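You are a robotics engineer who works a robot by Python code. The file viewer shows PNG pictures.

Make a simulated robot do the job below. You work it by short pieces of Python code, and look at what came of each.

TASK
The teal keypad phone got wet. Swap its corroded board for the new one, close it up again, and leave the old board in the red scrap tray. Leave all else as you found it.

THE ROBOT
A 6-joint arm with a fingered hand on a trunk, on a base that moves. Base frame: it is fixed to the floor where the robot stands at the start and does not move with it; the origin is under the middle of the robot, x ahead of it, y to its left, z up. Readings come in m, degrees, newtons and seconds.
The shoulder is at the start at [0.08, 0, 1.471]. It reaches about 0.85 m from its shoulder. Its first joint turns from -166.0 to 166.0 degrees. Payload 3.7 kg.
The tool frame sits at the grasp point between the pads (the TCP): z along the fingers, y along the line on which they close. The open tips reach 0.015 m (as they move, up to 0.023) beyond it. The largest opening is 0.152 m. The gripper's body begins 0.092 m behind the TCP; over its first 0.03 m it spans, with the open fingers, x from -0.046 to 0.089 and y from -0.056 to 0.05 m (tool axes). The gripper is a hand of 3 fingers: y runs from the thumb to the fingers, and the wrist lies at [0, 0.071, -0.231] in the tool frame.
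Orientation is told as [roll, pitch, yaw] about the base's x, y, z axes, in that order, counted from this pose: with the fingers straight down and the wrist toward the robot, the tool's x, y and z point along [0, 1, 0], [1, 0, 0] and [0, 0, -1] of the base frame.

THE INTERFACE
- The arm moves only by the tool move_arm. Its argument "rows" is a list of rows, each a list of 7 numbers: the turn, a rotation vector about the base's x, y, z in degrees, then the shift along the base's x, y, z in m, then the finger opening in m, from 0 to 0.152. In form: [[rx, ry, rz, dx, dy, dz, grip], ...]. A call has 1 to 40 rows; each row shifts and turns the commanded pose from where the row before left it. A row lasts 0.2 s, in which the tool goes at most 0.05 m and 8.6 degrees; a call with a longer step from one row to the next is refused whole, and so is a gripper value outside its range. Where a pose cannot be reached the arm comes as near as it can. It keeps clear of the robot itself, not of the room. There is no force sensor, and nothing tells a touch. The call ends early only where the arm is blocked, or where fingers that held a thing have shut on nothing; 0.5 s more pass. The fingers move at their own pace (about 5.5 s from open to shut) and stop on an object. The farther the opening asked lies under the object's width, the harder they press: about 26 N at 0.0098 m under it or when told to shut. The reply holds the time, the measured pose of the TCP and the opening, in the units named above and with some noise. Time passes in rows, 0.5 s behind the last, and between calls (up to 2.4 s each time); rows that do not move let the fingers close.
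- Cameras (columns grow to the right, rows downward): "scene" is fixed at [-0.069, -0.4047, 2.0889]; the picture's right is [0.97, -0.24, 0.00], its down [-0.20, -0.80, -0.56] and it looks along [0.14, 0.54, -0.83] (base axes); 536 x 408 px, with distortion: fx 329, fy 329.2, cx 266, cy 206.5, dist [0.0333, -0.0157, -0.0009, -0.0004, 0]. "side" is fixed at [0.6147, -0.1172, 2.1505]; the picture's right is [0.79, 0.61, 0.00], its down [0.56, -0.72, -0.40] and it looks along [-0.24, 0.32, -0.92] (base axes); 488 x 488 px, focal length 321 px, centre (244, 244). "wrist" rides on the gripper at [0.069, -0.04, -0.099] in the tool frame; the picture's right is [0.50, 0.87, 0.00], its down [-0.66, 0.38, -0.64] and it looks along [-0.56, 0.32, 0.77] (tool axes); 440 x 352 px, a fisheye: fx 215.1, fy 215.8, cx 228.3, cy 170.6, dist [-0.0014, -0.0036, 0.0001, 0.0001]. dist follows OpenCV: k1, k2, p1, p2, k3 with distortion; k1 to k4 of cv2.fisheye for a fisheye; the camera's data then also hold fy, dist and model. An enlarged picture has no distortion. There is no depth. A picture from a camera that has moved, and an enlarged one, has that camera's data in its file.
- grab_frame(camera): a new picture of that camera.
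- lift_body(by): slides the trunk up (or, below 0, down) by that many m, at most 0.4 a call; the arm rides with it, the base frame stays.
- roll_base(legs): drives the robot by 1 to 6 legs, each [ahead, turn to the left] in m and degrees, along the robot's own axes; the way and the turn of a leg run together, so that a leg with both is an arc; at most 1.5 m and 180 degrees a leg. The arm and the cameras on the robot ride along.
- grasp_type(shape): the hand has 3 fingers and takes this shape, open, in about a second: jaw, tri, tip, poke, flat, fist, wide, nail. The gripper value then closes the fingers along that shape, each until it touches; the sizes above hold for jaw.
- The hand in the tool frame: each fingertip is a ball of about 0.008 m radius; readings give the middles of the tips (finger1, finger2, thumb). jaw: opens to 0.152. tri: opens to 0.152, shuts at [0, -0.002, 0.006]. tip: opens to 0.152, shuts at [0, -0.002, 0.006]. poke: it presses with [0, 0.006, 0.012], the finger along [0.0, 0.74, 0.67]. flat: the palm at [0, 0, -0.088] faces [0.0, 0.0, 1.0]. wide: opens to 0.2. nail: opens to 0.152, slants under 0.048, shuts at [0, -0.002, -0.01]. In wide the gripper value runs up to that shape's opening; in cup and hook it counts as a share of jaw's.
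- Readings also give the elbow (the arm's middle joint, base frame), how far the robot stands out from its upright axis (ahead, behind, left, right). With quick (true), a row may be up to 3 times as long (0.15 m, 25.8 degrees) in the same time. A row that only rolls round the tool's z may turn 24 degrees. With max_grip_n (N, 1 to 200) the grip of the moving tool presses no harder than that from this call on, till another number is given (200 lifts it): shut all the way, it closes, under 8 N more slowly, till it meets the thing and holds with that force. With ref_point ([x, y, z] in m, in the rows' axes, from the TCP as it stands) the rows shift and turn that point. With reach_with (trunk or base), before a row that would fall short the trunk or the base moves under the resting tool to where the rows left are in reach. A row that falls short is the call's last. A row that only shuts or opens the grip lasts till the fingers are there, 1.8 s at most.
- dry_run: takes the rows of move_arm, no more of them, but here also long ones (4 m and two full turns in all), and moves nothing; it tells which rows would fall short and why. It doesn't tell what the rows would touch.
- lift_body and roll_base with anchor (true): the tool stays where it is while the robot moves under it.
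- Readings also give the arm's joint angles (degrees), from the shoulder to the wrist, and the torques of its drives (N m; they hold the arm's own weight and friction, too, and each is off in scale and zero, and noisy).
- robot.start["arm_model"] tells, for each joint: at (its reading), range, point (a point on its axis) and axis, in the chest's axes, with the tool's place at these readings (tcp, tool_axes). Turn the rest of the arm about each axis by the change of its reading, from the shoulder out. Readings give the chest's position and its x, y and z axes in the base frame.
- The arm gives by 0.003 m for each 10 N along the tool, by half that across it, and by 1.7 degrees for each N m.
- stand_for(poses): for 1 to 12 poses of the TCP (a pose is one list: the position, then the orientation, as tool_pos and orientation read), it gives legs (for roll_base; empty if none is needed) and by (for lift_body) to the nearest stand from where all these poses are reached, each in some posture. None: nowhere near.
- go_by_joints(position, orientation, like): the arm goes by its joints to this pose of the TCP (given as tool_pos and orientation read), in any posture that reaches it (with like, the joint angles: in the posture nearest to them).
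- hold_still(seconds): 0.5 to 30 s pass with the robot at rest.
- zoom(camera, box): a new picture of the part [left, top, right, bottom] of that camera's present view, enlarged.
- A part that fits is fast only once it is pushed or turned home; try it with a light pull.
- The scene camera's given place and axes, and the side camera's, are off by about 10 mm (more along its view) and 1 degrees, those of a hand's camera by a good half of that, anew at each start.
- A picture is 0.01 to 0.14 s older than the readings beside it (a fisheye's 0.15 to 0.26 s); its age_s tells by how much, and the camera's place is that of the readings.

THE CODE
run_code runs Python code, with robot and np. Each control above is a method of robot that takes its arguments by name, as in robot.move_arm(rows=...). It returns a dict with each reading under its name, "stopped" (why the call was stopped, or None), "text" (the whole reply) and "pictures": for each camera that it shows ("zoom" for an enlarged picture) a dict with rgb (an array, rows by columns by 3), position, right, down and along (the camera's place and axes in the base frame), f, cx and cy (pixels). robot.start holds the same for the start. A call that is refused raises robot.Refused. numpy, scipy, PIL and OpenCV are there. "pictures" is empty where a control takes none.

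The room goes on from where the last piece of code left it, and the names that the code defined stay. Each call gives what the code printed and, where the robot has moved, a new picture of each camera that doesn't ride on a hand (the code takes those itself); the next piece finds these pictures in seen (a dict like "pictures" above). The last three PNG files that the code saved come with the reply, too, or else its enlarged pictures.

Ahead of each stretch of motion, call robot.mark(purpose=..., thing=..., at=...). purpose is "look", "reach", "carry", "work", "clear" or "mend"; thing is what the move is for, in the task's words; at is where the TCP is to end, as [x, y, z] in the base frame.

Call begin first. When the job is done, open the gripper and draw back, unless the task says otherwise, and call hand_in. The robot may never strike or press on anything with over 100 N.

Request:
begin()

```text
The code runs in /workdir/runs/start0.
clock: 0.0
tool_pos: [0.3284, 0.0127, 0.7984]
orientation: [0.0, 0.0, 0.0]
grip_width: 0.1521
shape: jaw
fingertips: [[0.0727, 0.0423, 0.0061], [-0.0733, 0.0419, 0.0051], [-0.0001, -0.0834, 0.0055]]
joint angles: [-2.3, 7.6, 0.0, 65.8, 1.6, -113.3, 2.4]
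joint torques: [-0.25, 6.14, -0.67, 2.95, -0.1, -0.66, -0.1]
elbow: [0.1617, 0.0051, 1.1355]
trunk travel left (down, up): [-0.831, 0.009]
robot x, y, heading: [-0.0019, 0.0016, -0.1]
stands out: [0.452, 0.268, 0.304, 0.304]
chest position: [0.0, 0.0003, 1.4714]
chest axes: [[1.0, 0.0, 0.0], [0.0, 1.0, 0.0], [0.0, 0.0, 1.0]]
at 0 s; pictures: scene, side
```

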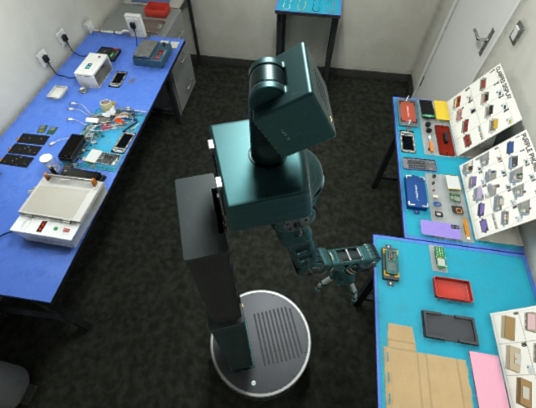

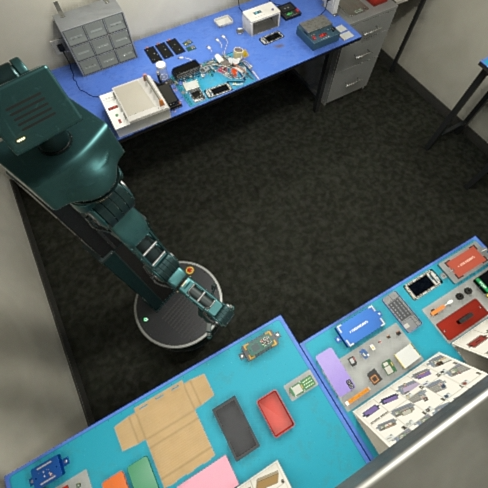

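```python
import numpy as np, cv2, json
from PIL import Image
print(robot.start.keys())
print(robot.start['arm_model'])
def Z(cam, box, name):
    r = robot.zoom(camera=cam, box=box)
    p = r['pictures']['zoom']
    Image.fromarray(p['rgb']).save(name)
    print(name, p['rgb'].shape, {k:v for k,v in p.items() if k!='rgb'})
    return p
a=Z('side',[200,300,350,450],'a.png')
b=Z('side',[225,310,295,380],'b.png')
c=Z('scene',[365,225,495,335],'c.png')
```

```text
dict_keys(['stopped', 'text', 'clock', 'tool_pos', 'orientation', 'grip_width', 'shape', 'fingertips', 'joint angles', 'joint torques', 'elbow', 'trunk travel left (down, up)', 'robot x, y, heading', 'stands out', 'chest position', 'chest axes', 'pictures', 'arm_model'])
{'at': [-2.31, 7.55, 0.0, 65.83, 1.6, -113.34, 2.38], 'range': [[-164.0, 164.0], [-66.0, 124.0], [0.0, 0.0], [2.0, 147.0], [-164.0, 164.0], [-115.0, 55.0], [-172.0, 172.0]], 'point': [[0.08, 0.0, 0.0983], [0.08, 0.0, 0.0001], [0.0934, 0.0005, -0.1014], [0.1595, 0.0032, -0.3337], [0.2297, 0.006, -0.3912], [0.4001, 0.0129, -0.4421], [0.3551, 0.0129, -0.4957]], 'axis': [[0.0, 0.0, -1.0], [0.0402, -0.9992, 0.0], [0.0, 0.0, 0.0], [0.0402, -0.9992, 0.0], [0.9575, 0.0386, -0.286], [0.0322, -0.9991, -0.0267], [-0.6427, -0.0002, -0.7661]], 'slides': [False, False, False, False, False, False, False], 'tcp': [0.3294, 0.0129, -0.6727], 'tool_axes': [[-0.0004, 1.0, 0.0], [1.0, 0.0004, 0.0002], [0.0002, 0.0, -1.0]]}
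a.png (488, 488, 3) {'position': array([ 0.6147, -0.1172,  2.1505]), 'right': array([0.7905, 0.6124, 0.    ]), 'down': array([ 0.5614, -0.7246, -0.3998]), 'along': array([-0.2448,  0.316 , -0.9166]), 'f': 1043.5, 'cx': 143.1, 'cy': -182.2, 'age_s': 0.056}
b.png (488, 488, 3) {'position': array([ 0.6147, -0.1172,  2.1505]), 'right': array([0.7905, 0.6124, 0.    ]), 'down': array([ 0.5614, -0.7246, -0.3998]), 'along': array([-0.2448,  0.316 , -0.9166]), 'f': 2236.1, 'cx': 132.5, 'cy': -460.1, 'age_s': 0.056}
c.png (408, 536, 3) {'position': array([-0.069 , -0.4047,  2.0889]), 'right': array([ 0.9704, -0.2416,  0.    ]), 'down': array([-0.2002, -0.8041, -0.5598]), 'along': array([ 0.1352,  0.5432, -0.8286]), 'f': 1229.6, 'cx': -339.2, 'cy': -69.1, 'age_s': 0.047}
at 0 s; pictures: a.png, b.png, c.png
```

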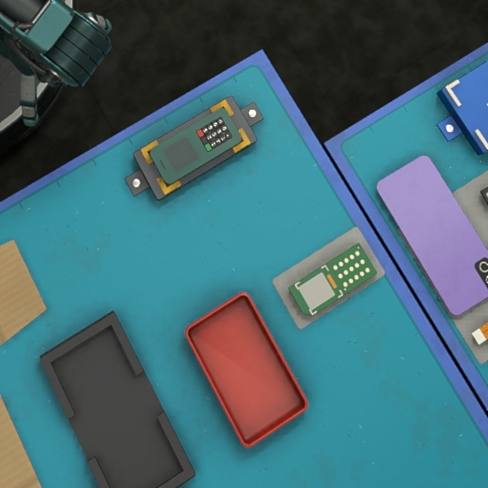

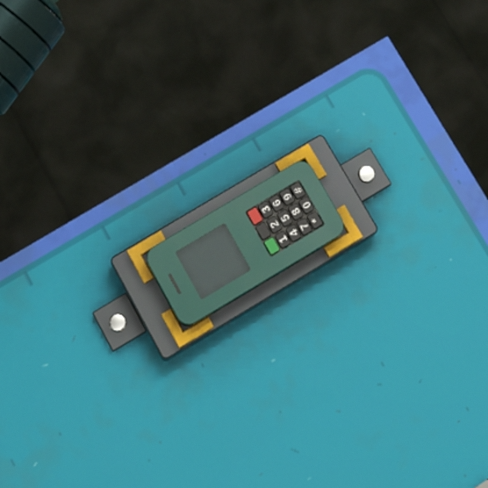

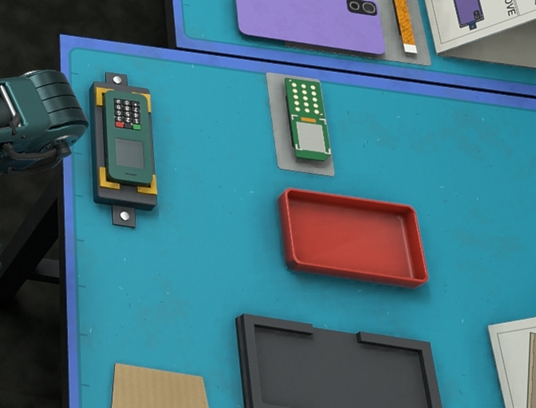

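```python
a=Z('scene',[365,238,421,290],'a.png')
b=Z('scene',[420,238,465,278],'b.png')
c=Z('side',[275,358,328,411],'c.png')
```

```text
a.png (408, 536, 3) {'position': array([-0.069 , -0.4047,  2.0889]), 'right': array([ 0.9704, -0.2416,  0.    ]), 'down': array([-0.2002, -0.8041, -0.5598]), 'along': array([ 0.1352,  0.5432, -0.8286]), 'f': 2595.9, 'cx': -729.1, 'cy': -247.8, 'age_s': 0.047}
b.png (408, 536, 3) {'position': array([-0.069 , -0.4047,  2.0889]), 'right': array([ 0.9704, -0.2416,  0.    ]), 'down': array([-0.2002, -0.8041, -0.5598]), 'along': array([ 0.1352,  0.5432, -0.8286]), 'f': 3384.6, 'cx': -1533.3, 'cy': -322.2, 'age_s': 0.047}
c.png (488, 488, 3) {'position': array([ 0.6147, -0.1172,  2.1505]), 'right': array([0.7905, 0.6124, 0.    ]), 'down': array([ 0.5614, -0.7246, -0.3998]), 'along': array([-0.2448,  0.316 , -0.9166]), 'f': 2953.4, 'cx': -285.4, 'cy': -1049.7, 'age_s': 0.056}
at 0 s; pictures: a.png, b.png, c.png
```

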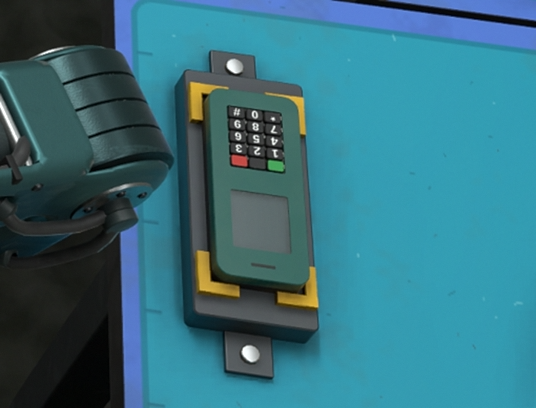

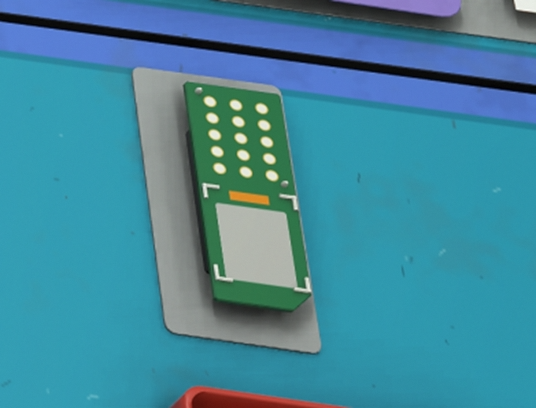

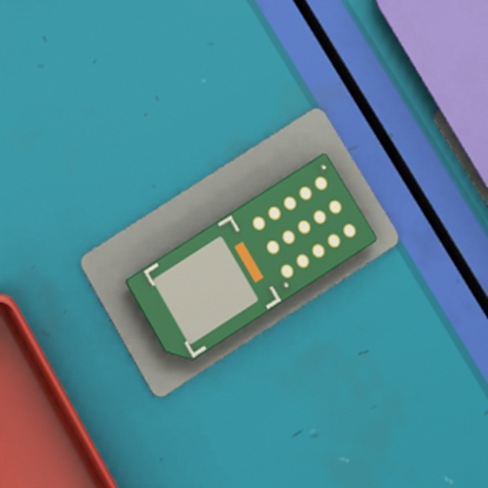

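```python
a=Z('scene',[436,55,536,245],'a.png')
b=Z('scene',[400,290,536,408],'b.png')
r=robot.grab_frame(camera='wrist'); p=r['pictures']['wrist']; Image.fromarray(p['rgb']).save('c.png'); print({k:v for k,v in p.items() if k!='rgb'})
```

```text
a.png (408, 536, 3) {'position': array([-0.069 , -0.4047,  2.0889]), 'right': array([ 0.9704, -0.2416,  0.    ]), 'down': array([-0.2002, -0.8041, -0.5598]), 'along': array([ 0.1352,  0.5432, -0.8286]), 'f': 716.1, 'cx': -48.3, 'cy': 325.0, 'age_s': 0.047}
b.png (408, 536, 3) {'position': array([-0.069 , -0.4047,  2.0889]), 'right': array([ 0.9704, -0.2416,  0.    ]), 'down': array([-0.2002, -0.8041, -0.5598]), 'along': array([ 0.1352,  0.5432, -0.8286]), 'f': 1150.6, 'cx': -402.7, 'cy': -288.4, 'age_s': 0.047}
{'position': array([0.2895, 0.0819, 0.8981]), 'right': array([8.655e-01, 5.009e-01, 8.000e-04]), 'down': array([ 0.3831, -0.663 ,  0.6431]), 'along': array([ 0.3228, -0.5563, -0.7658]), 'f': 215.1, 'cx': 228.3, 'cy': 170.6, 'fy': 215.8, 'dist': array([-0.0014, -0.0036,  0.0001,  0.0001]), 'model': 'fisheye', 'age_s': 0.185}
at 0 s; pictures: a.png, b.png, c.png
```

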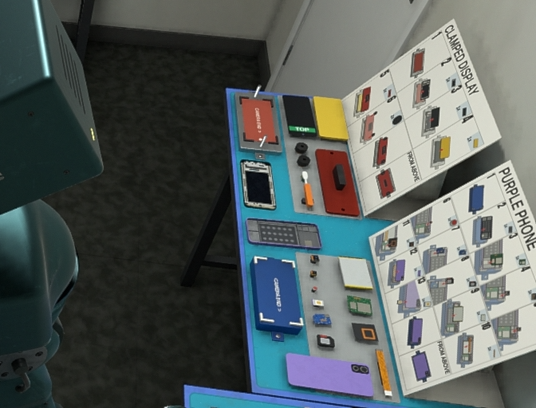

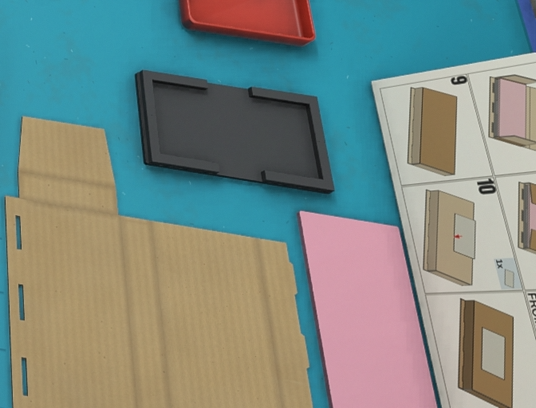

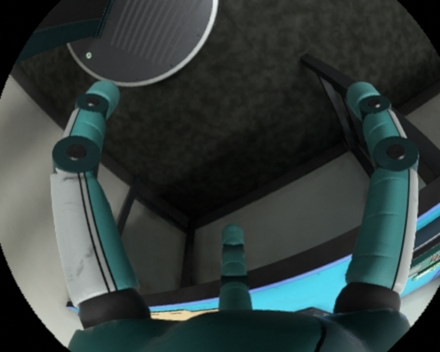

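```python
def ray(p,u,v):
    if p.get('model')=='fisheye':
        K=np.array([[p['f'],0,p['cx']],[0,p['fy'],p['cy']],[0,0,1]])
        x,y=cv2.fisheye.undistortPoints(np.array([[[u,v]]],float),K,np.array(p['dist'],float))[0,0]
    elif 'dist' in p:
        K=np.array([[p['f'],0,p['cx']],[0,p['fy'],p['cy']],[0,0,1]])
        x,y=cv2.undistortPoints(np.array([[[u,v]]],float),K,np.array(p['dist'],float))[0,0]
    else:
        x=(u-p['cx'])/p['f']; y=(v-p['cy'])/p['f']
    d=x*np.array(p['right'])+y*np.array(p['down'])+np.array(p['along'])
    return np.array(p['position'],float), d/np.linalg.norm(d)
def tri(*obs):
    A=np.zeros((3,3));b=np.zeros(3);R=[]
    for p,u,v in obs:
        o,d=ray(p,u,v);M=np.eye(3)-np.outer(d,d);A+=M;b+=M@o;R.append((o,M))
    X=np.linalg.solve(A,b)
    return X,[float(np.linalg.norm(M@(X-o))) for o,M in R]
def onz(p,u,v,z):
    o,d=ray(p,u,v);return o+d*(z-o[2])/d[2]
def proj(p,X):
    X=np.array(X,float)-p['position']
    x,y,z=X@p['right'],X@p['down'],X@p['along']
    if p.get('model')=='fisheye':
        r=np.hypot(x,y);th=np.arctan2(r,z);k=p['dist']
        td=th*(1+k[0]*th**2+k[1]*th**4+k[2]*th**6+k[3]*th**8)
        return np.stack([p['f']*td*x/r+p['cx'],p['fy']*td*y/r+p['cy']],-1)
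    return np.stack([p['f']*x/z+p['cx'],p['f']*y/z+p['cy']],-1)
np.set_printoptions(precision=4,suppress=True,linewidth=150)
sP=Z('side',[225,310,295,380],'sP.png'); cP=Z('scene',[365,238,421,290],'cP.png')
sB=Z('side',[275,358,328,411],'sB.png'); cB=Z('scene',[420,238,465,278],'cB.png')
sA=Z('side',[200,300,350,450],'sA.png'); cA=Z('scene',[365,225,495,335],'cA.png')
for n,s,c in [('bolt+',(367,173),(234.5,66)),('bolt-',(118,322),(250,353)),('red',(254.5,215.5),(239,161)),('green',(271.5,246),(276,166)),('spk',(175,284),(263,266)),('jigc',(166,359),(318,331)),('jigc2',(377,229),(302,85)),('jig3',(323,135),(186,69)),('jig4',(111,259),(195,313)),('y1',(181,346),(316,308)),('y2',(127,249),(198,291)),('y3',(309,143),(189,83)),('y4',(362,238),(304,97))]:
    print(n,tri((sP,*s),(cP,*c)))
for n,s,c in [('b1',(326,153),(185,82)),('b2',(376,240),(282,92)),('b3',(127,281),(214,298)),('b4',(192,358),(311,295)),('b5',(167,351),(294,310)),('mat1',(319,106),(132,66)),('mat2',(79,259),(166,333)),('mat3',(158,398),(322,354)),('or',(249,262),(249,198))]:
    print(n,tri((sB,*s),(cB,*c)))
for n,s,c in [('t1',(247,291),(283,187)),('t2',(185,328),(290,266)),('t3',(245,449),(430,286)),('t4',(310,406),(415,206)),('corner',(263,50),(60,34)),('k1',(114,312),(243,315))]:
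    print(n,tri((sA,*s),(cA,*c)))
import os
for f in ['sP','cP','sB','cB','sA','cA']: os.remove(f+'.png')
```

```text
sP.png (488, 488, 3) {'position': array([ 0.6147, -0.1172,  2.1505]), 'right': array([0.7905, 0.6124, 0.    ]), 'down': array([ 0.5614, -0.7246, -0.3998]), 'along': array([-0.2448,  0.316 , -0.9166]), 'f': 2236.1, 'cx': 132.5, 'cy': -460.1, 'age_s': 0.056}
cP.png (408, 536, 3) {'position': array([-0.069 , -0.4047,  2.0889]), 'right': array([ 0.9704, -0.2416,  0.    ]), 'down': array([-0.2002, -0.8041, -0.5598]), 'along': array([ 0.1352,  0.5432, -0.8286]), 'f': 2595.9, 'cx': -729.1, 'cy': -247.8, 'age_s': 0.047}
sB.png (488, 488, 3) {'position': array([ 0.6147, -0.1172,  2.1505]), 'right': array([0.7905, 0.6124, 0.    ]), 'down': array([ 0.5614, -0.7246, -0.3998]), 'along': array([-0.2448,  0.316 , -0.9166]), 'f': 2953.4, 'cx': -285.4, 'cy': -1049.7, 'age_s': 0.056}
cB.png (408, 536, 3) {'position': array([-0.069 , -0.4047,  2.0889]), 'right': array([ 0.9704, -0.2416,  0.    ]), 'down': array([-0.2002, -0.8041, -0.5598]), 'along': array([ 0.1352,  0.5432, -0.8286]), 'f': 3384.6, 'cx': -1533.3, 'cy': -322.2, 'age_s': 0.047}
sA.png (488, 488, 3) {'position': array([ 0.6147, -0.1172,  2.1505]), 'right': array([0.7905, 0.6124, 0.    ]), 'down': array([ 0.5614, -0.7246, -0.3998]), 'along': array([-0.2448,  0.316 , -0.9166]), 'f': 1043.5, 'cx': 143.1, 'cy': -182.2, 'age_s': 0.056}
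cA.png (408, 536, 3) {'position': array([-0.069 , -0.4047,  2.0889]), 'right': array([ 0.9704, -0.2416,  0.    ]), 'down': array([-0.2002, -0.8041, -0.5598]), 'along': array([ 0.1352,  0.5432, -0.8286]), 'f': 1229.6, 'cx': -339.2, 'cy': -69.1, 'age_s': 0.047}
bolt+ (array([0.6115, 0.1119, 0.7936]), [0.0016964291699051856, 0.0016964291699053187])
bolt- (array([ 0.5464, -0.0432,  0.7916]), [0.0014753917798040082, 0.0014753917798038562])
red (array([0.5743, 0.0484, 0.8211]), [0.001712534643416063, 0.00171253464341611])
green (array([0.5919, 0.0409, 0.8214]), [0.0016983364199013608, 0.001698336419901395])
spk (array([ 0.5608, -0.0089,  0.8193]), [0.001593327763449775, 0.0015933277634497254])
jigc (array([ 0.5808, -0.0432,  0.8021]), [0.0019656161727499765, 0.0019656161727500147])
jigc2 (array([0.6344, 0.0869, 0.8081]), [0.0021469632974452186, 0.002146963297445216])
jig3 (array([0.5785, 0.1118, 0.8056]), [0.0016020279465020963, 0.0016020279465021085])
jig4 (array([ 0.5227, -0.0193,  0.8032]), [0.0016193529685336328, 0.0016193529685335866])
y1 (array([ 0.5834, -0.0327,  0.8065]), [0.0019203638527330287, 0.0019203638527330537])
y2 (array([ 0.527 , -0.0099,  0.8084]), [0.001813293736774952, 0.00181329373677494])
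y3 (array([0.5748, 0.1024, 0.8086]), [0.0017308388018079006, 0.001730838801808002])
y4 (array([0.6301, 0.0777, 0.8123]), [0.0013680910671569541, 0.0013680910671569036])
b1 (array([0.8004, 0.0654, 0.7986]), [0.0026025199910800476, 0.0026025199910799904])
b2 (array([0.8346, 0.0493, 0.8033]), [0.002455408111318673, 0.002455408111318662])
b3 (array([ 0.7618, -0.0266,  0.7972]), [0.0021513311309901396, 0.0021513311309901573])
b4 (array([ 0.7996, -0.0349,  0.799 ]), [0.0028699880994298406, 0.0028699880994299707])
b5 (array([ 0.79  , -0.0389,  0.7979]), [0.0027783046574695247, 0.002778304657469313])
mat1 (array([0.7889, 0.081 , 0.7889]), [0.00220106661339325, 0.0022010666133932574])
mat2 (array([ 0.7425, -0.0316,  0.7847]), [0.0026459002924702044, 0.0026459002924702447])
mat3 (array([ 0.7987, -0.0553,  0.786 ]), [0.003071778858556127, 0.003071778858556148])
or (array([0.798 , 0.0101, 0.7991]), [0.0026057639488311374, 0.0026057639488312133])
t1 (array([ 0.7236, -0.0594,  0.8063]), [0.0015139894344251659, 0.0015139894344251192])
t2 (array([ 0.6909, -0.1371,  0.7948]), [0.003498911166512928, 0.0034989111665129436])
t3 (array([ 0.816 , -0.1937,  0.8058]), [0.0042658649532517, 0.004265864953251717])
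t4 (array([ 0.8483, -0.1136,  0.811 ]), [0.0031390741732422343, 0.003139074173242291])
corner (array([0.5757, 0.1874, 0.7863]), [0.0009092558074622749, 0.0009092558074625385])
k1 (array([ 0.6145, -0.1738,  0.798 ]), [0.0026463748586948027, 0.0026463748586946505])
at 0 s; pictures: 014_zoom.png, 015_zoom.png, 016_zoom.png
```

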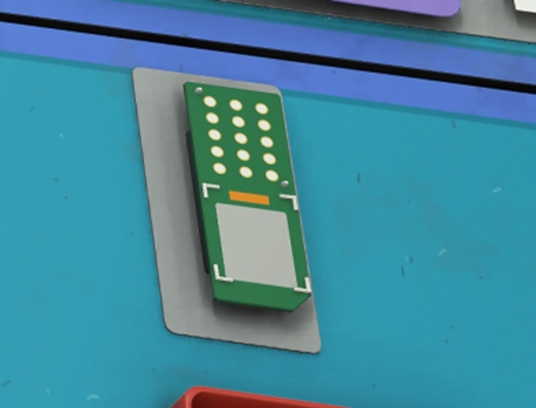

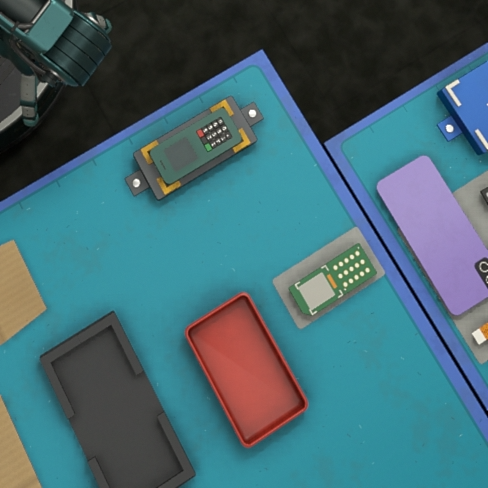

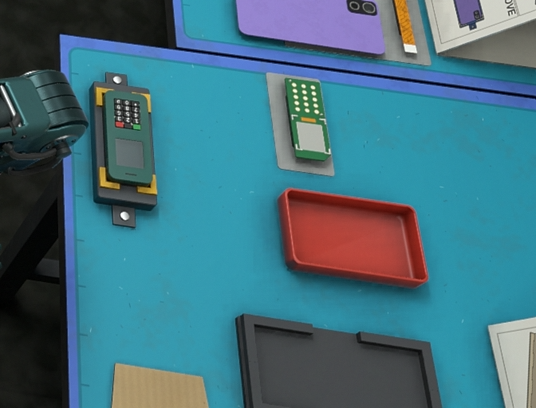

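```python
from scipy.spatial.transform import Rotation as Rot
R0=np.array([[0,1,0],[1,0,0],[0,0,-1.]]).T
def Rof(o): return Rot.from_euler('xyz',o,degrees=True).as_matrix()@R0
for i in range(4):
    r=robot.grab_frame(camera='wrist'); p=r['pictures']['wrist']
    print(p['position'],p['along'],[k for k in r.keys()])
print(r['text'])
print(robot.stand_for(poses=[[0.579,0.034,0.81,0,0,-23],[0.579,0.034,0.95,0,0,-23],[0.8,0.01,0.79,0,0,-23],[0.77,-0.125,0.80,0,0,-23],[0.69,0.05,0.79,0,0,-23],[0.6,-0.1,0.79,0,0,-23]])['text'])
for t in [[0.579,0.034,0.81],[0.579,0.034,0.95],[0.5,0.034,0.95],[0.4,0.02,0.9],[0.8,0.01,0.79],[0.77,-0.125,0.80]]:
    d=np.array(t)-np.array([0.3284,0.0127,0.7984])
    print(t,robot.dry_run(rows=[[0,0,-23,*d,0.152]])['text'])
```

```text
[0.2895 0.0819 0.8981] [ 0.3228 -0.5563 -0.7658] ['stopped', 'text', 'taken', 'pictures']
[0.2895 0.0819 0.8981] [ 0.3228 -0.5563 -0.7658] ['stopped', 'text', 'taken', 'pictures']
[0.2895 0.0819 0.8981] [ 0.3228 -0.5563 -0.7658] ['stopped', 'text', 'taken', 'pictures']
[0.2895 0.0819 0.8981] [ 0.3228 -0.5563 -0.7658] ['stopped', 'text', 'taken', 'pictures']
taken
legs: None
by: None
[0.579, 0.034, 0.81] would fall short: row 1 (row 1: the arm is stretched; short by 0.148 m and 14.0 degrees; no clear posture reaches the last pose from here; it does with the base 0.2 m ahead and 0.0 to the left; with reach_with the robot looks for a place from which the rows are in reach)
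fingertips at the last pose, as now bent (base frame): [[0.647, 0.085, 0.804], [0.59, -0.049, 0.804], [0.503, 0.067, 0.804]]
[0.579, 0.034, 0.95] would fall short: row 1 (row 1: joint 5 at its end (1 is at the shoulder); short by 0.265 m and 21.0 degrees; no clear posture reaches the last pose from here; it does with the tool turned by [11.0, -28.0, 0.0] degrees about the base axes; with reach_with the robot looks for a place from which the rows are in reach)
fingertips at the last pose, as now bent (base frame): [[0.647, 0.085, 0.944], [0.59, -0.049, 0.944], [0.503, 0.067, 0.944]]
[0.5, 0.034, 0.95] would fall short: row 1 (row 1: joint 5 at its end (1 is at the shoulder); short by 0.214 m and 21.0 degrees; no clear posture reaches the last pose from here; it does with the tool turned by [11.0, -28.0, 0.0] degrees about the base axes; with reach_with the robot looks for a place from which the rows are in reach)
fingertips at the last pose, as now bent (base frame): [[0.568, 0.085, 0.944], [0.511, -0.049, 0.944], [0.424, 0.067, 0.944]]
[0.4, 0.02, 0.9] would fall short: row 1 (row 1: joint 5 at its end (1 is at the shoulder); short by 0.114 m and 21.0 degrees; no clear posture reaches the last pose from here; it does with the tool turned by [11.0, -28.0, 0.0] degrees about the base axes; with reach_with the robot looks for a place from which the rows are in reach)
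fingertips at the last pose, as now bent (base frame): [[0.468, 0.071, 0.894], [0.411, -0.063, 0.894], [0.324, 0.053, 0.894]]
[0.8, 0.01, 0.79] would fall short: row 1 (row 1: the arm is stretched; short by 0.376 m and 18.0 degrees; no clear posture reaches the last pose from here; it does with the base 0.45 m ahead and 0.0 to the left; with reach_with the robot looks for a place from which the rows are in reach)
fingertips at the last pose, as now bent (base frame): [[0.868, 0.061, 0.784], [0.811, -0.073, 0.784], [0.724, 0.043, 0.784]]
[0.77, -0.125, 0.8] would fall short: row 1 (row 1: the arm is stretched; short by 0.36 m and 18.0 degrees; no clear posture reaches the last pose from here; it does with the base 0.45 m ahead and 0.0 to the left; with reach_with the robot looks for a place from which the rows are in reach)
fingertips at the last pose, as now bent (base frame): [[0.838, -0.074, 0.794], [0.781, -0.208, 0.794], [0.694, -0.092, 0.794]]
at 0 s; pictures: scene, side
```

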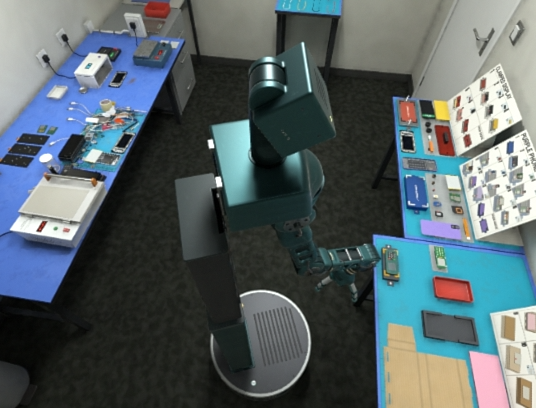

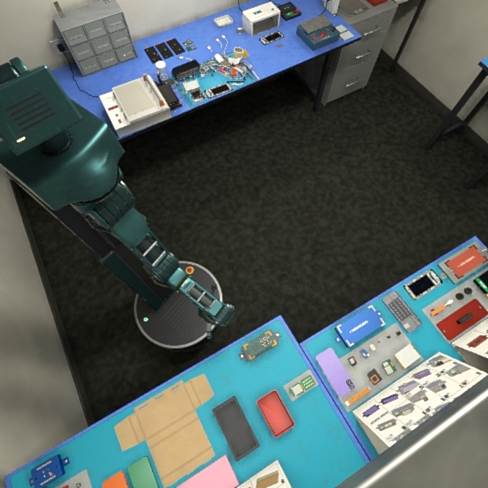

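```python
from scipy.optimize import least_squares
AM=robot.start['arm_model']
at=np.array(AM['at']);rng=np.array(AM['range']);PT=np.array(AM['point']);AX=np.array(AM['axis'])
tcp0=np.array(AM['tcp']);TA=np.array(AM['tool_axes']).T
J=[0,1,3,4,5,6]
def rodr(a,t):
    a=a/np.linalg.norm(a);K=np.array([[0,-a[2],a[1]],[a[2],0,-a[0]],[-a[1],a[0],0]])
    return np.eye(3)+np.sin(t)*K+(1-np.cos(t))*K@K
def fk(q,full=False):
    R=np.eye(3);t=np.zeros(3);P=[];A=[]
    for j in J:
        P.append(R@PT[j]+t);A.append(R@AX[j])
        Rj=rodr(AX[j],np.radians(q[j]-at[j]))
        t=t+R@(PT[j]-Rj@PT[j]);R=R@Rj
    if full: return R@tcp0+t,R@TA,np.array(P),np.array(A)
    return R@tcp0+t,R@TA
def ik(p,R,q0,it=60):
    q=np.array(q0,float)
    for i in range(it):
        x,Rx,P,A=fk(q,True)
        e=np.r_[p-x,0.3*Rot.from_matrix(R@Rx.T).as_rotvec()]
        if np.linalg.norm(e)<1e-5:break
        Jm=np.vstack([np.cross(A,x-P).T,0.3*A.T])
        dq=Jm.T@np.linalg.solve(Jm@Jm.T+1e-5*np.eye(6),e)
        m=np.abs(dq).max()
        if m>0.4:dq*=0.4/m
        q[J]+=np.degrees(dq);q=np.clip(q,rng[:,0],rng[:,1])
    return q,np.linalg.norm(e)
def margin(q): return min((q-rng[:,0])[J].min(),(rng[:,1]-q)[J].min())
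def toch(p,R,base):
    bx,by,h,cz=base;Rb=Rot.from_euler('z',h,degrees=True).as_matrix()
    return Rb.T@(np.array(p)-[bx,by,cz]),Rb.T@R
rs=np.random.RandomState(0)
def allik(p,R,base,n=10):
    pc,Rc=toch(p,R,base);S=[]
    for i in range(n):
        q0=np.array([0,30,0,60,rs.uniform(-150,150),rs.uniform(-100,40),rs.uniform(-160,160)])
        q,e=ik(pc,Rc,q0,30)
        if e<1e-3 and not any(np.abs(q-s).max()<2 for s in S):S.append(q)
    return S
import time;t0=time.time()
for yaw in [37,97,157,-83,-143]:
  for cz in [1.47,1.3,1.15]:
    for nm,p in [('ph',[0.579,0.034,0.81]),('phU',[0.579,0.034,0.9]),('bd',[0.8,0.01,0.79]),('tr',[0.77,-0.125,0.8])]:
        S=allik(p,Rof([0,0,yaw]),[0,0,0,cz],6)
        print(yaw,cz,nm,[np.round(s[J]).astype(int).tolist() for s in S])
print(time.time()-t0)
```

```text
37 1.47 ph []
37 1.47 phU []
37 1.47 bd []
37 1.47 tr []
37 1.3 ph []
37 1.3 phU []
37 1.3 bd []
37 1.3 tr []
37 1.15 ph []
37 1.15 phU []
37 1.15 bd []
37 1.15 tr []
97 1.47 ph []
97 1.47 phU [[-12, 46, 22, -41, -77, -72]]
97 1.47 bd []
97 1.47 tr []
97 1.3 ph [[-12, 38, 57, -40, -97, -89]]
97 1.3 phU [[-12, 40, 73, -43, -110, -102]]
97 1.3 bd []
97 1.3 tr []
97 1.15 ph []
97 1.15 phU []
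97 1.15 bd []
97 1.15 tr []
157 1.47 ph []
157 1.47 phU [[-8, 25, 62, -24, -54, -141]]
157 1.47 bd []
157 1.47 tr []
157 1.3 ph [[-8, 25, 80, -21, -71, -148]]
157 1.3 phU [[-8, 29, 93, -19, -87, -154]]
157 1.3 bd []
157 1.3 tr []
157 1.15 ph [[-8, 35, 98, -20, -97, -158]]
157 1.15 phU [[-8, 45, 102, -21, -110, -162]]
157 1.15 bd []
157 1.15 tr []
-83 1.47 ph []
-83 1.47 phU []
-83 1.47 bd []
-83 1.47 tr []
-83 1.3 ph [[4, 40, 53, 40, -100, 84]]
-83 1.3 phU [[4, 42, 70, 43, -113, 96]]
-83 1.3 bd []
-83 1.3 tr []
-83 1.15 ph []
-83 1.15 phU []
-83 1.15 bd []
-83 1.15 tr []
-143 1.47 ph []
-143 1.47 phU [[1, 26, 60, 28, -57, 133]]
-143 1.47 bd []
-143 1.47 tr []
-143 1.3 ph []
-143 1.3 phU [[1, 30, 92, 23, -88, 148]]
-143 1.3 bd []
-143 1.3 tr []
-143 1.15 ph [[1, 35, 97, 24, -98, 152]]
-143 1.15 phU [[1, 45, 101, 25, -110, 158]]
-143 1.15 bd []
-143 1.15 tr []
1.953033447265625
at 0 s; pictures: none, as the robot has not moved
```

```python
pts=[[0.579,0.034,0.80],[0.579,0.034,0.92],[0.8,0.01,0.785],[0.8,0.01,0.88],[0.77,-0.125,0.79],[0.77,-0.125,0.88],[0.69,0.05,0.785],[0.58,-0.12,0.785],[0.58,-0.12,0.88]]
seeds={97:[-12,38,0,57,-40,-97,-89],157:[-8,25,0,80,-21,-71,-148],-83:[4,40,0,53,40,-100,84],-143:[1,30,0,92,23,-88,148],-23:[0,30,0,40,10,-110,20],37:[0,30,0,40,-20,-110,-30]}
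for yaw in seeds:
  for bx in [0.1,0.15,0.2,0.25,0.3]:
    out=[]
    for cz in [1.47,1.42,1.37,1.32,1.27,1.22,1.17]:
        ms=[]
        for p in pts:
            q,e=ik(*toch(p,Rof([0,0,yaw]),[bx,0,0,cz]),seeds[yaw],40)
            ms.append(margin(q) if e<1e-3 else -1)
        out.append(int(min(ms)))
    print(yaw,bx,out)
a=Z('scene',[190,220,420,408],'a.png')
b=Z('side',[100,200,320,420],'b.png')
c=Z('wrist',[240,20,440,200],'c.png')
```

```text
97 0.1 [-1, -1, -1, -1, -1, -1, -1]
97 0.15 [-1, -1, -1, -1, -1, -1, -1]
97 0.2 [-1, -1, -1, -1, -1, -1, -1]
97 0.25 [-1, -1, -1, -1, -1, -1, -1]
97 0.3 [-1, -1, -1, -1, -1, -1, -1]
157 0.1 [-1, -1, -1, -1, -1, -1, -1]
157 0.15 [-1, -1, -1, -1, -1, -1, -1]
157 0.2 [-1, -1, -1, -1, -1, -1, -1]
157 0.25 [-1, -1, -1, -1, -1, -1, -1]
157 0.3 [-1, -1, -1, -1, -1, -1, -1]
-83 0.1 [-1, -1, -1, -1, -1, -1, -1]
-83 0.15 [-1, -1, -1, -1, -1, -1, -1]
-83 0.2 [-1, -1, -1, -1, -1, -1, -1]
-83 0.25 [-1, -1, -1, -1, -1, -1, -1]
-83 0.3 [-1, -1, -1, -1, -1, -1, -1]
-143 0.1 [-1, -1, -1, -1, -1, -1, -1]
-143 0.15 [-1, -1, -1, 12, 3, -1, -1]
-143 0.2 [-1, -1, 17, 8, -1, -1, -1]
-143 0.25 [-1, 18, 9, 1, -1, -1, -1]
-143 0.3 [22, 12, 2, -1, -1, -1, -1]
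-23 0.1 [-1, -1, -1, -1, -1, -1, -1]
-23 0.15 [-1, -1, -1, -1, -1, -1, -1]
-23 0.2 [-1, -1, -1, -1, -1, -1, -1]
-23 0.25 [-1, -1, -1, -1, -1, -1, -1]
-23 0.3 [-1, -1, -1, -1, -1, -1, -1]
37 0.1 [-1, -1, -1, -1, -1, -1, -1]
37 0.15 [-1, -1, -1, -1, -1, -1, -1]
37 0.2 [-1, -1, -1, -1, -1, -1, -1]
37 0.25 [-1, -1, -1, -1, -1, -1, -1]
37 0.3 [-1, -1, -1, -1, -1, -1, -1]
a.png (408, 536, 3) {'position': array([-0.069 , -0.4047,  2.0889]), 'right': array([ 0.9704, -0.2416,  0.    ]), 'down': array([-0.2002, -0.8041, -0.5598]), 'along': array([ 0.1352,  0.5432, -0.8286]), 'f': 721.6, 'cx': 183.2, 'cy': -29.7, 'age_s': 0.047}
b.png (488, 488, 3) {'position': array([ 0.6147, -0.1172,  2.1505]), 'right': array([0.7905, 0.6124, 0.    ]), 'down': array([ 0.5614, -0.7246, -0.3998]), 'along': array([-0.2448,  0.316 , -0.9166]), 'f': 711.5, 'cx': 319.4, 'cy': 97.6, 'age_s': 0.056}
c.png (440, 440, 3) {'position': array([0.2895, 0.0819, 0.8981]), 'right': array([0.8655, 0.5009, 0.0008]), 'down': array([ 0.3831, -0.663 ,  0.6431]), 'along': array([ 0.3228, -0.5563, -0.7658]), 'f': 186.7, 'cx': 39.5, 'cy': 400.1, 'age_s': 0.185}
at 0 s; pictures: a.png, b.png, c.png
```

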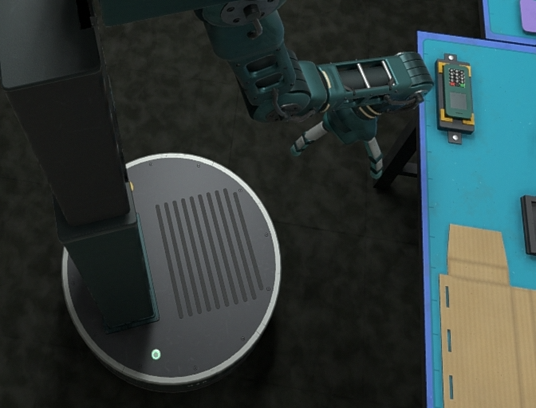

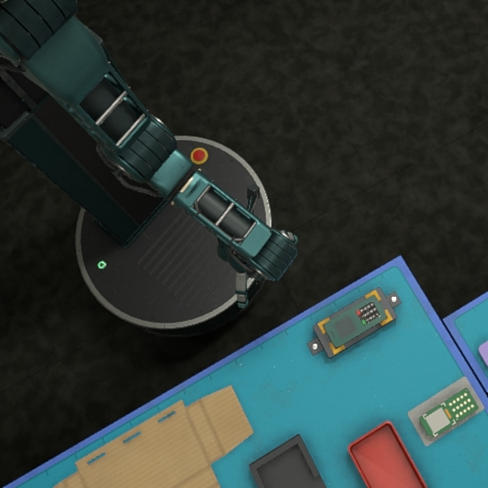

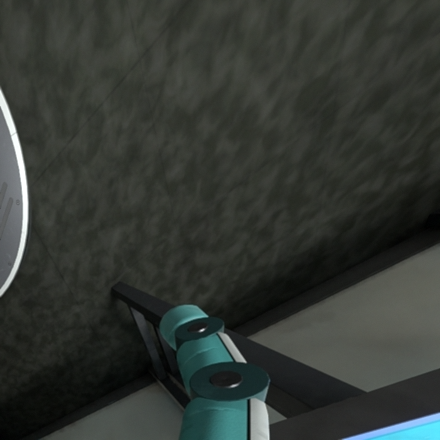

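```python
C0=np.array([0.579,0.034]);ang=np.radians(-22.8);U=np.array([np.cos(ang),np.sin(ang)]);V=np.array([-np.sin(ang),np.cos(ang)])
def uv(u,v,z): return np.r_[C0+u*U+v*V,z]
P=[('ph',uv(0,0,.8),157),('phU',uv(0,0,.92),157),('ph-',uv(0,-.03,.8),157),('a1',uv(.105,.07,.785),157),('a2',uv(.105,-.04,.785),157),('a3',uv(.105,-.1,.785),157),('a3U',uv(.105,-.1,.87),157),('bd',[.8,.01,.785],157),('bdU',[.8,.01,.88],157),('tr',[.77,-.125,.79],72),('trU',[.77,-.125,.86],72),('tr',[.77,-.125,.79],80),('trU',[.77,-.125,.86],80)]
print([p[0] for p in P])
for (bx,by,h) in [(0.2,0,0),(0.25,0,0),(0.3,0,0),(0.25,-0.022,-10),(0.28,-0.025,-10),(0.25,-0.044,-20)]:
    for cz in [1.47,1.43,1.39,1.35,1.31]:
        ms=[]
        for n,p,yaw in P:
            q,e=ik(*toch(p,Rof([0,0,yaw]),[bx,by,h,cz]),seeds[157 if yaw>120 else 97],60)
            ms.append(int(margin(q)) if e<1e-3 else -int(e*1000))
        print((bx,by,h),cz,ms)
print(onz(c,117,289,0))
```

```text
['ph', 'phU', 'ph-', 'a1', 'a2', 'a3', 'a3U', 'bd', 'bdU', 'tr', 'trU', 'tr', 'trU']
(0.2, 0, 0) 1.47 [45, 31, 38, 43, 27, 8, 3, -68, 32, -91, -44, -85, -30]
(0.2, 0, 0) 1.43 [39, 27, 33, 43, 21, 5, 2, -35, 26, -63, -13, -56, -1]
(0.2, 0, 0) 1.39 [35, 20, 29, 37, 17, 3, 1, 35, 22, -34, 25, -23, 27]
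(0.2, 0, 0) 1.35 [31, 14, 25, 32, 14, 2, 0, 28, 20, -83, 16, 24, 19]
(0.2, 0, 0) 1.31 [27, 8, 22, 29, 12, 1, -2, 24, 17, 22, 9, 25, 12]
(0.25, 0, 0) 1.47 [50, 28, 42, 51, 24, 3, 0, -5, 28, -47, 28, -40, 36]
(0.25, 0, 0) 1.43 [44, 20, 37, 43, 19, 1, -3, 37, 24, -16, 23, -6, 27]
(0.25, 0, 0) 1.39 [36, 12, 32, 38, 16, 0, -7, 30, 21, 31, 15, 34, 19]
(0.25, 0, 0) 1.35 [28, 6, 25, 33, 13, -2, -11, 25, 18, 21, 9, 25, 13]
(0.25, 0, 0) 1.31 [20, 0, 17, 29, 11, -6, -15, 22, 16, 14, 3, 18, 7]
(0.3, 0, 0) 1.47 [44, 22, 41, 52, 23, -18, -25, 43, 27, -12, 25, 19, 29]
(0.3, 0, 0) 1.43 [41, 14, 38, 45, 19, -22, -27, 34, 23, 32, 18, 36, 22]
(0.3, 0, 0) 1.39 [31, 6, 30, 40, 15, -25, -29, 29, 20, 23, 11, 27, 15]
(0.3, 0, 0) 1.35 [22, -3, 21, 36, 13, -27, -30, 25, 18, 16, 5, 20, 9]
(0.3, 0, 0) 1.31 [14, -51, 12, 32, 11, -29, -32, 21, 15, 9, -3, 14, 3]
(0.25, -0.022, -10) 1.47 [54, 30, 50, 55, 35, 17, 10, -22, 34, -45, 30, -44, 33]
(0.25, -0.022, -10) 1.43 [48, 22, 45, 50, 29, 13, 8, 42, 30, -15, 20, -5, 24]
(0.25, -0.022, -10) 1.39 [38, 15, 36, 44, 25, 10, 6, 36, 26, 28, 12, 30, 16]
(0.25, -0.022, -10) 1.35 [30, 8, 27, 39, 22, 8, 5, 31, 23, 18, 6, 22, 10]
(0.25, -0.022, -10) 1.31 [22, 2, 19, 35, 19, 6, 3, 27, 20, 11, 0, 14, 4]
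(0.28, -0.025, -10) 1.47 [50, 27, 46, 59, 37, 16, 10, 34, 34, -22, 24, -15, 28]
(0.28, -0.025, -10) 1.43 [45, 19, 42, 52, 31, 13, 8, 42, 30, 33, 16, 35, 20]
(0.28, -0.025, -10) 1.39 [35, 11, 33, 46, 27, 10, 6, 36, 26, 22, 9, 26, 13]
(0.28, -0.025, -10) 1.35 [27, 4, 24, 41, 23, 8, 4, 31, 23, 14, 3, 18, 7]
(0.28, -0.025, -10) 1.31 [19, -9, 16, 35, 20, 6, 3, 27, 20, 7, -17, 11, 1]
(0.25, -0.044, -20) 1.47 [55, 33, 53, 50, 45, 29, 20, -38, 40, -47, 27, -41, 31]
(0.25, -0.044, -20) 1.43 [48, 25, 48, 56, 38, 24, 17, 36, 35, -18, 18, -7, 21]
(0.25, -0.044, -20) 1.39 [41, 18, 38, 50, 33, 20, 14, 42, 31, 26, 10, 28, 14]
(0.25, -0.044, -20) 1.35 [33, 11, 29, 43, 29, 17, 12, 37, 27, 16, 3, 19, 7]
(0.25, -0.044, -20) 1.31 [25, 2, 21, 36, 26, 15, 9, 32, 24, 8, -14, 12, 1]
[0.6447 0.118  0.    ]
at 0 s; pictures: none, as the robot has not moved
```

```python
class S: pass
S.p=np.array([0.3284,0.0127,0.7984]); S.R=Rof([0,0,0]); S.g=0.152; S.last=robot.start
def rows_from(poses):
    rows=[];p,R=S.p,S.R
    for (pn,Rn,g) in poses:
        rows.append([*np.degrees(Rot.from_matrix(Rn@R.T).as_rotvec()).tolist(),*(np.array(pn)-p).tolist(),float(g)]);p,R=np.array(pn),Rn
    return rows
def show(r):
    for k in ['stopped','clock','tool_pos','orientation','grip_width','fingertips','joint angles','joint torques','robot x, y, heading','chest position']:
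        print(k,r.get(k))
def run(poses,**kw):
    r=robot.move_arm(rows=rows_from(poses),**kw);S.last=r
    if r['stopped']:
        print('STOPPED',r['text']);S.p=np.array(r['tool_pos']);S.R=Rof(r['orientation'])
    else: S.p,S.R=np.array(poses[-1][0]),poses[-1][1]
    S.g=poses[-1][2];show(r);print('cmd',S.p,'err mm',1000*(np.array(r['tool_pos'])-S.p));return r
base=[0,0,0,1.4714]
pT=np.array([0.2906,0.144,0.99]);RT=Rof([0,0,150])
qT,e=ik(*toch(pT,RT,base),seeds[157]);print(qT,e)
poses=[];N=26
for i in range(1,N+1):
    s=i/N;s=0.5*s+0.5*(3*s*s-2*s**3)
    q=at+(qT-at)*s
    x,R=fk(q);x=x+[0,0,1.4714];R=Rot.from_matrix(R).as_matrix()
    poses.append((x,R,0.152))
    tips=x+np.array([[0.073,0.042,0.006],[-0.073,0.042,0.006],[0,-0.084,0.006]])@R.T
    if i%2==0:print(np.round(q),x,R[:,2],'tips u',(tips[:,:2]-C0)@U,'z',tips[:,2])
poses[-1]=(pT,RT,0.152)
rw=np.array(rows_from(poses));print(np.linalg.norm(rw[:,:3],axis=1).max(),np.linalg.norm(rw[:,3:6],axis=1).max())
print(robot.dry_run(rows=rw.tolist())['text'])
```

```text
[ -50.2169   -8.2123    0.      126.2169  -41.0462 -105.2595 -115.6028] 3.6776737149777345e-06
[  -5.    7.    0.   69.   -0. -113.   -3.] [0.3381 0.0241 0.8038] [ 0.0406  0.0319 -0.9987] tips u [-0.2182 -0.1453 -0.2909] z [0.8016 0.7977 0.794 ]
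[  -8.    6.    0.   72.   -3. -112.  -10.] [0.3472 0.0396 0.8116] [ 0.0814  0.0774 -0.9937] tips u [-0.2297 -0.1368 -0.2803] z [0.8136 0.8062 0.7972]
[ -11.    5.    0.   77.   -6. -112.  -19.] [0.3545 0.0588 0.8225] [ 0.1114  0.1328 -0.9849] tips u [-0.2469 -0.1331 -0.2687] z [0.8281 0.8187 0.8031]
[ -15.    3.    0.   82.  -10. -111.  -29.] [0.3581 0.08   0.8363] [ 0.1221  0.1905 -0.9741] tips u [-0.269  -0.1373 -0.2573] z [0.8442 0.8351 0.8122]
[ -19.    2.    0.   87.  -14. -110.  -40.] [0.357  0.1014 0.8526] [ 0.1104  0.2401 -0.9645] tips u [-0.2941 -0.1509 -0.247 ] z [0.8609 0.8546 0.8249]
[ -24.    0.    0.   93.  -18. -110.  -51.] [0.3512 0.1206 0.8705] [ 0.0799  0.271  -0.9593] tips u [-0.3192 -0.1735 -0.2385] z [0.8775 0.8757 0.841 ]
[ -29.   -1.    0.   99.  -22. -109.  -62.] [0.3418 0.1358 0.8894] [ 0.0399  0.2764 -0.9602] tips u [-0.3409 -0.2027 -0.2321] z [0.8938 0.8969 0.8603]
[ -33.   -3.    0.  105.  -26. -108.  -73.] [0.3304 0.1461 0.9087] [ 0.0015  0.2552 -0.9669] tips u [-0.3569 -0.2348 -0.2279] z [0.9098 0.917  0.8818]
[ -37.   -4.    0.  110.  -30. -107.  -84.] [0.3189 0.1514 0.9278] [-0.0256  0.2123 -0.9769] tips u [-0.3662 -0.266  -0.2254] z [0.9258 0.9351 0.9047]
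[ -41.   -5.    0.  115.  -33. -107.  -94.] [0.3087 0.1526 0.9462] [-0.0367  0.1562 -0.9871] tips u [-0.3693 -0.2933 -0.2244] z [0.9419 0.951  0.9278]
[ -45.   -6.    0.  120.  -36. -106. -103.] [0.3005 0.1508 0.9633] [-0.0325  0.0967 -0.9948] tips u [-0.3678 -0.315  -0.2243] z [0.9577 0.9645 0.9497]
[ -48.   -7.    0.  123.  -39. -106. -110.] [0.2945 0.1475 0.9782] [-0.0179  0.0425 -0.9989] tips u [-0.3638 -0.3308 -0.2246] z [0.9721 0.9756 0.9689]
[ -50.   -8.    0.  126.  -41. -105. -116.] [0.2906 0.144  0.99  ] [-0.  0. -1.] tips u [-0.3593 -0.341  -0.2252] z [0.984 0.984 0.984]
7.52391219845797 0.01353127721350983
every row is in reach
fingertips at the last pose, as now bent (base frame): [[0.219, 0.102, 0.984], [0.292, 0.228, 0.984], [0.364, 0.102, 0.984]]
at 0 s; pictures: scene, side
```

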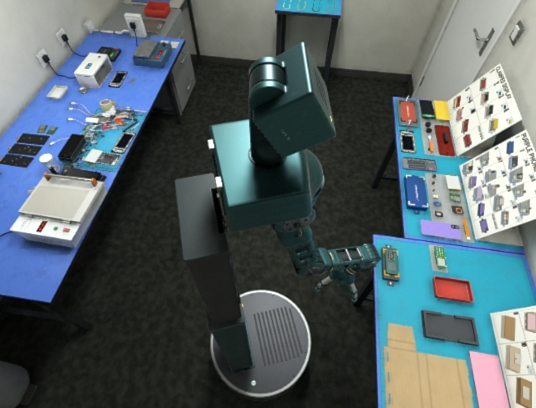

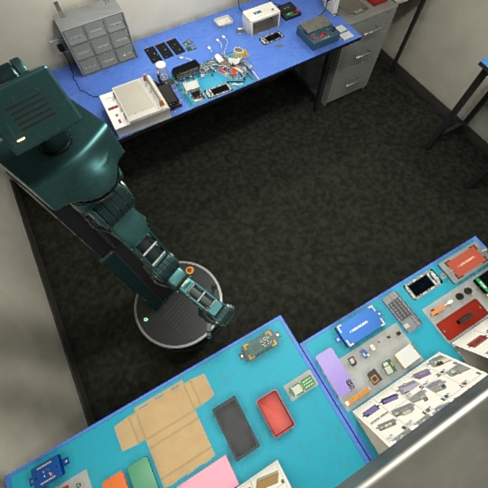

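```python
def Zq(cam,box): return robot.zoom(camera=cam,box=box)['pictures']['zoom']
def G(cam='wrist'): return robot.grab_frame(camera=cam)['pictures'][cam]
def sv(p,name,s=1):
    im=Image.fromarray(p['rgb'] if isinstance(p,dict) else p)
    if s!=1: im=im.resize((int(im.width*s),int(im.height*s)),Image.BICUBIC)
    im.save(name)
W0=dict(full=G(),t=[Zq('wrist',b) for b in [[62,60,136,134],[196,200,270,274],[330,60,404,134]]],r=robot.start)
robot.mark(purpose='reach',thing='teal keypad phone front cover',at=[0.579,0.034,0.82])
r=run([(p,R,0.152-0.052*min(1,(i+1)/13)) for i,(p,R,g) in enumerate(poses)])
W1=dict(full=G(),t=[Zq('wrist',b) for b in [[100,80,174,154],[196,180,270,254],[290,80,364,154]]],r=r)
sv(W1['full'],'a.png',2);sv(np.hstack([t['rgb'] for t in W0['t']]),'b.png');sv(np.hstack([t['rgb'] for t in W1['t']]),'c.png')
```

```text
stopped None
clock 5.8
tool_pos [0.2913, 0.1456, 0.9897]
orientation [0.0, -0.1, 150.0]
grip_width 0.0997
fingertips [[0.0498, 0.0292, 0.0056], [-0.0499, 0.0282, 0.0058], [0.0005, -0.0577, 0.0062]]
joint angles [-50.3, -8.0, 0.0, 126.0, -41.0, -105.3, -115.6]
joint torques [-0.49, 3.5, -0.64, 3.57, -0.7, 0.11, -0.07]
robot x, y, heading [-0.0019, 0.0016, -0.1]
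chest position [0.0, 0.0003, 1.4714]
cmd [0.2906 0.144  0.99  ] err mm [ 0.7  1.6 -0.3]
at 6 s; pictures: scene, side, a.png, b.png, c.png
```

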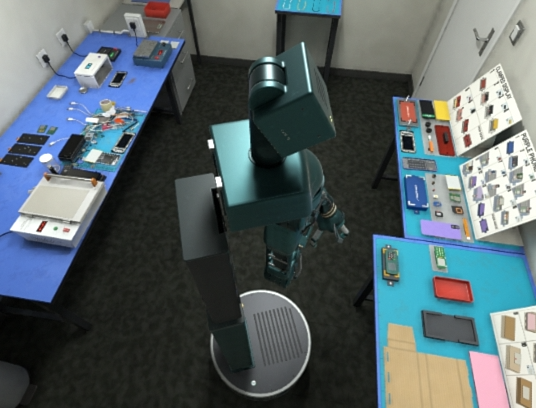

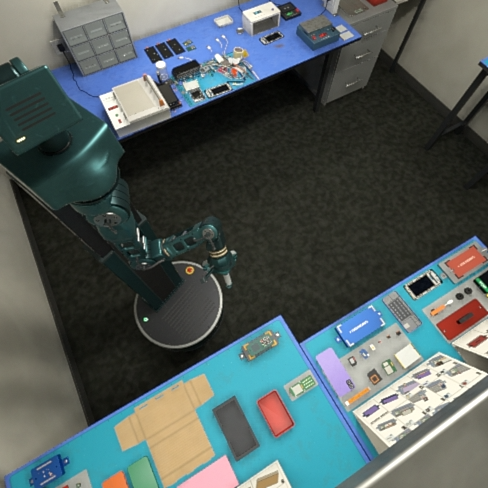

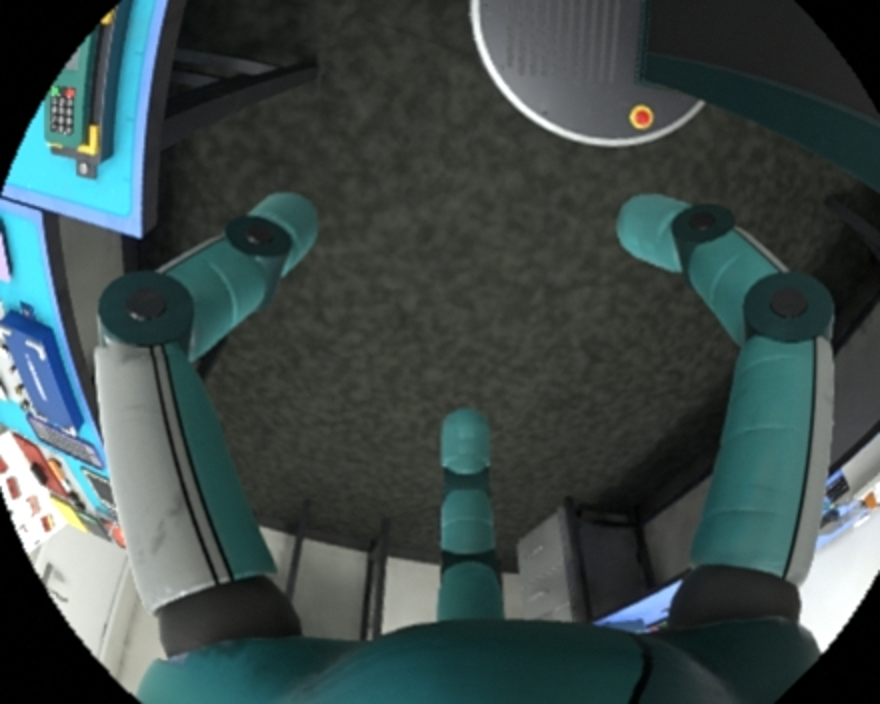

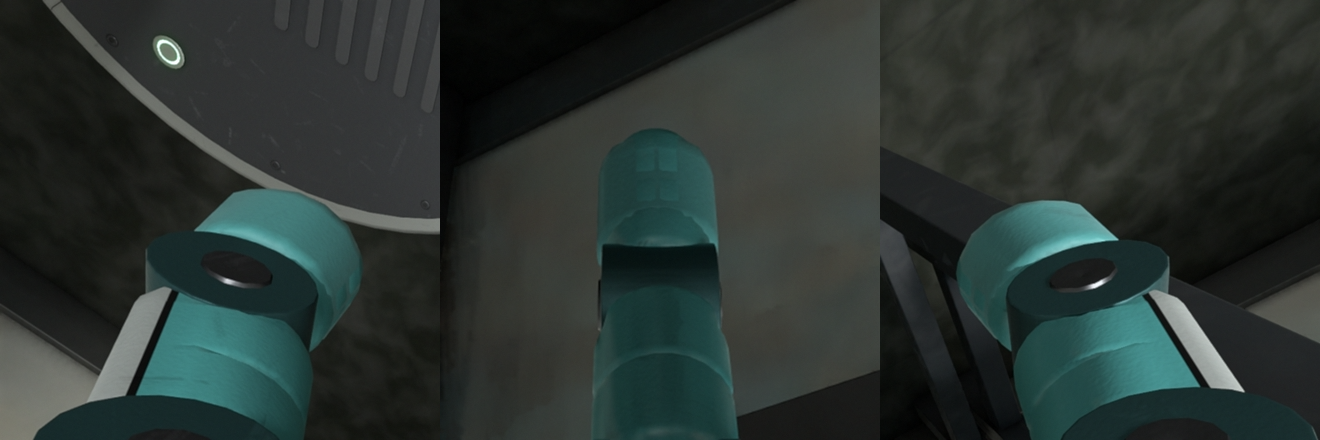

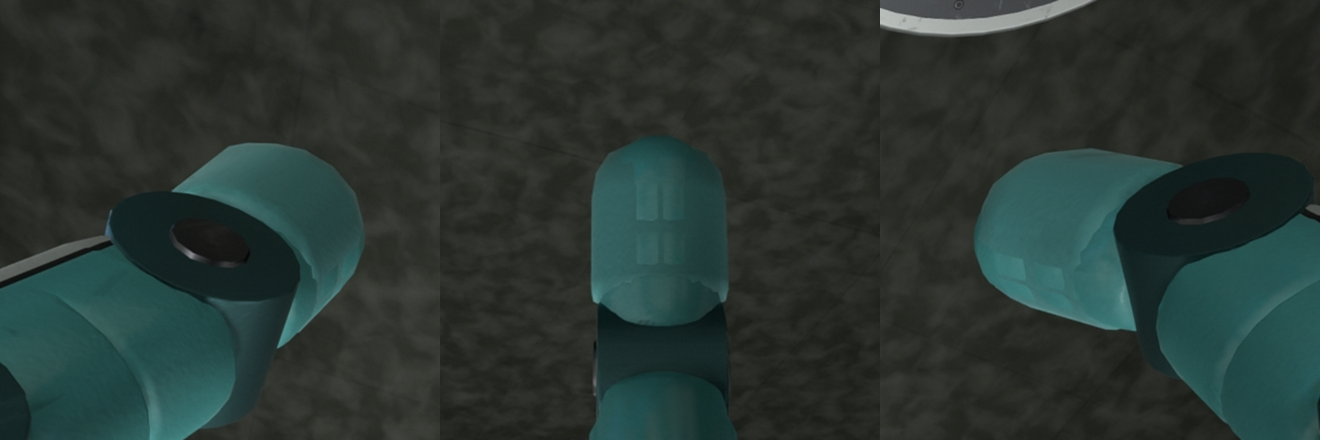

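```python
W1['ph']=Zq('wrist',[5,10,80,95]);sv(W1['ph'],'a.png',2)
cP2=Zq('scene',[365,238,421,290]);sv(cP2,'b.png',2)
print(tri((W1['full'],157,35),(W0['full'],304,59)))
```

```text
(array([0.6283, 0.1174, 0.0253]), [0.0020697184700723173, 0.0020697184700723195])
at 6 s; pictures: a.png, b.png
```

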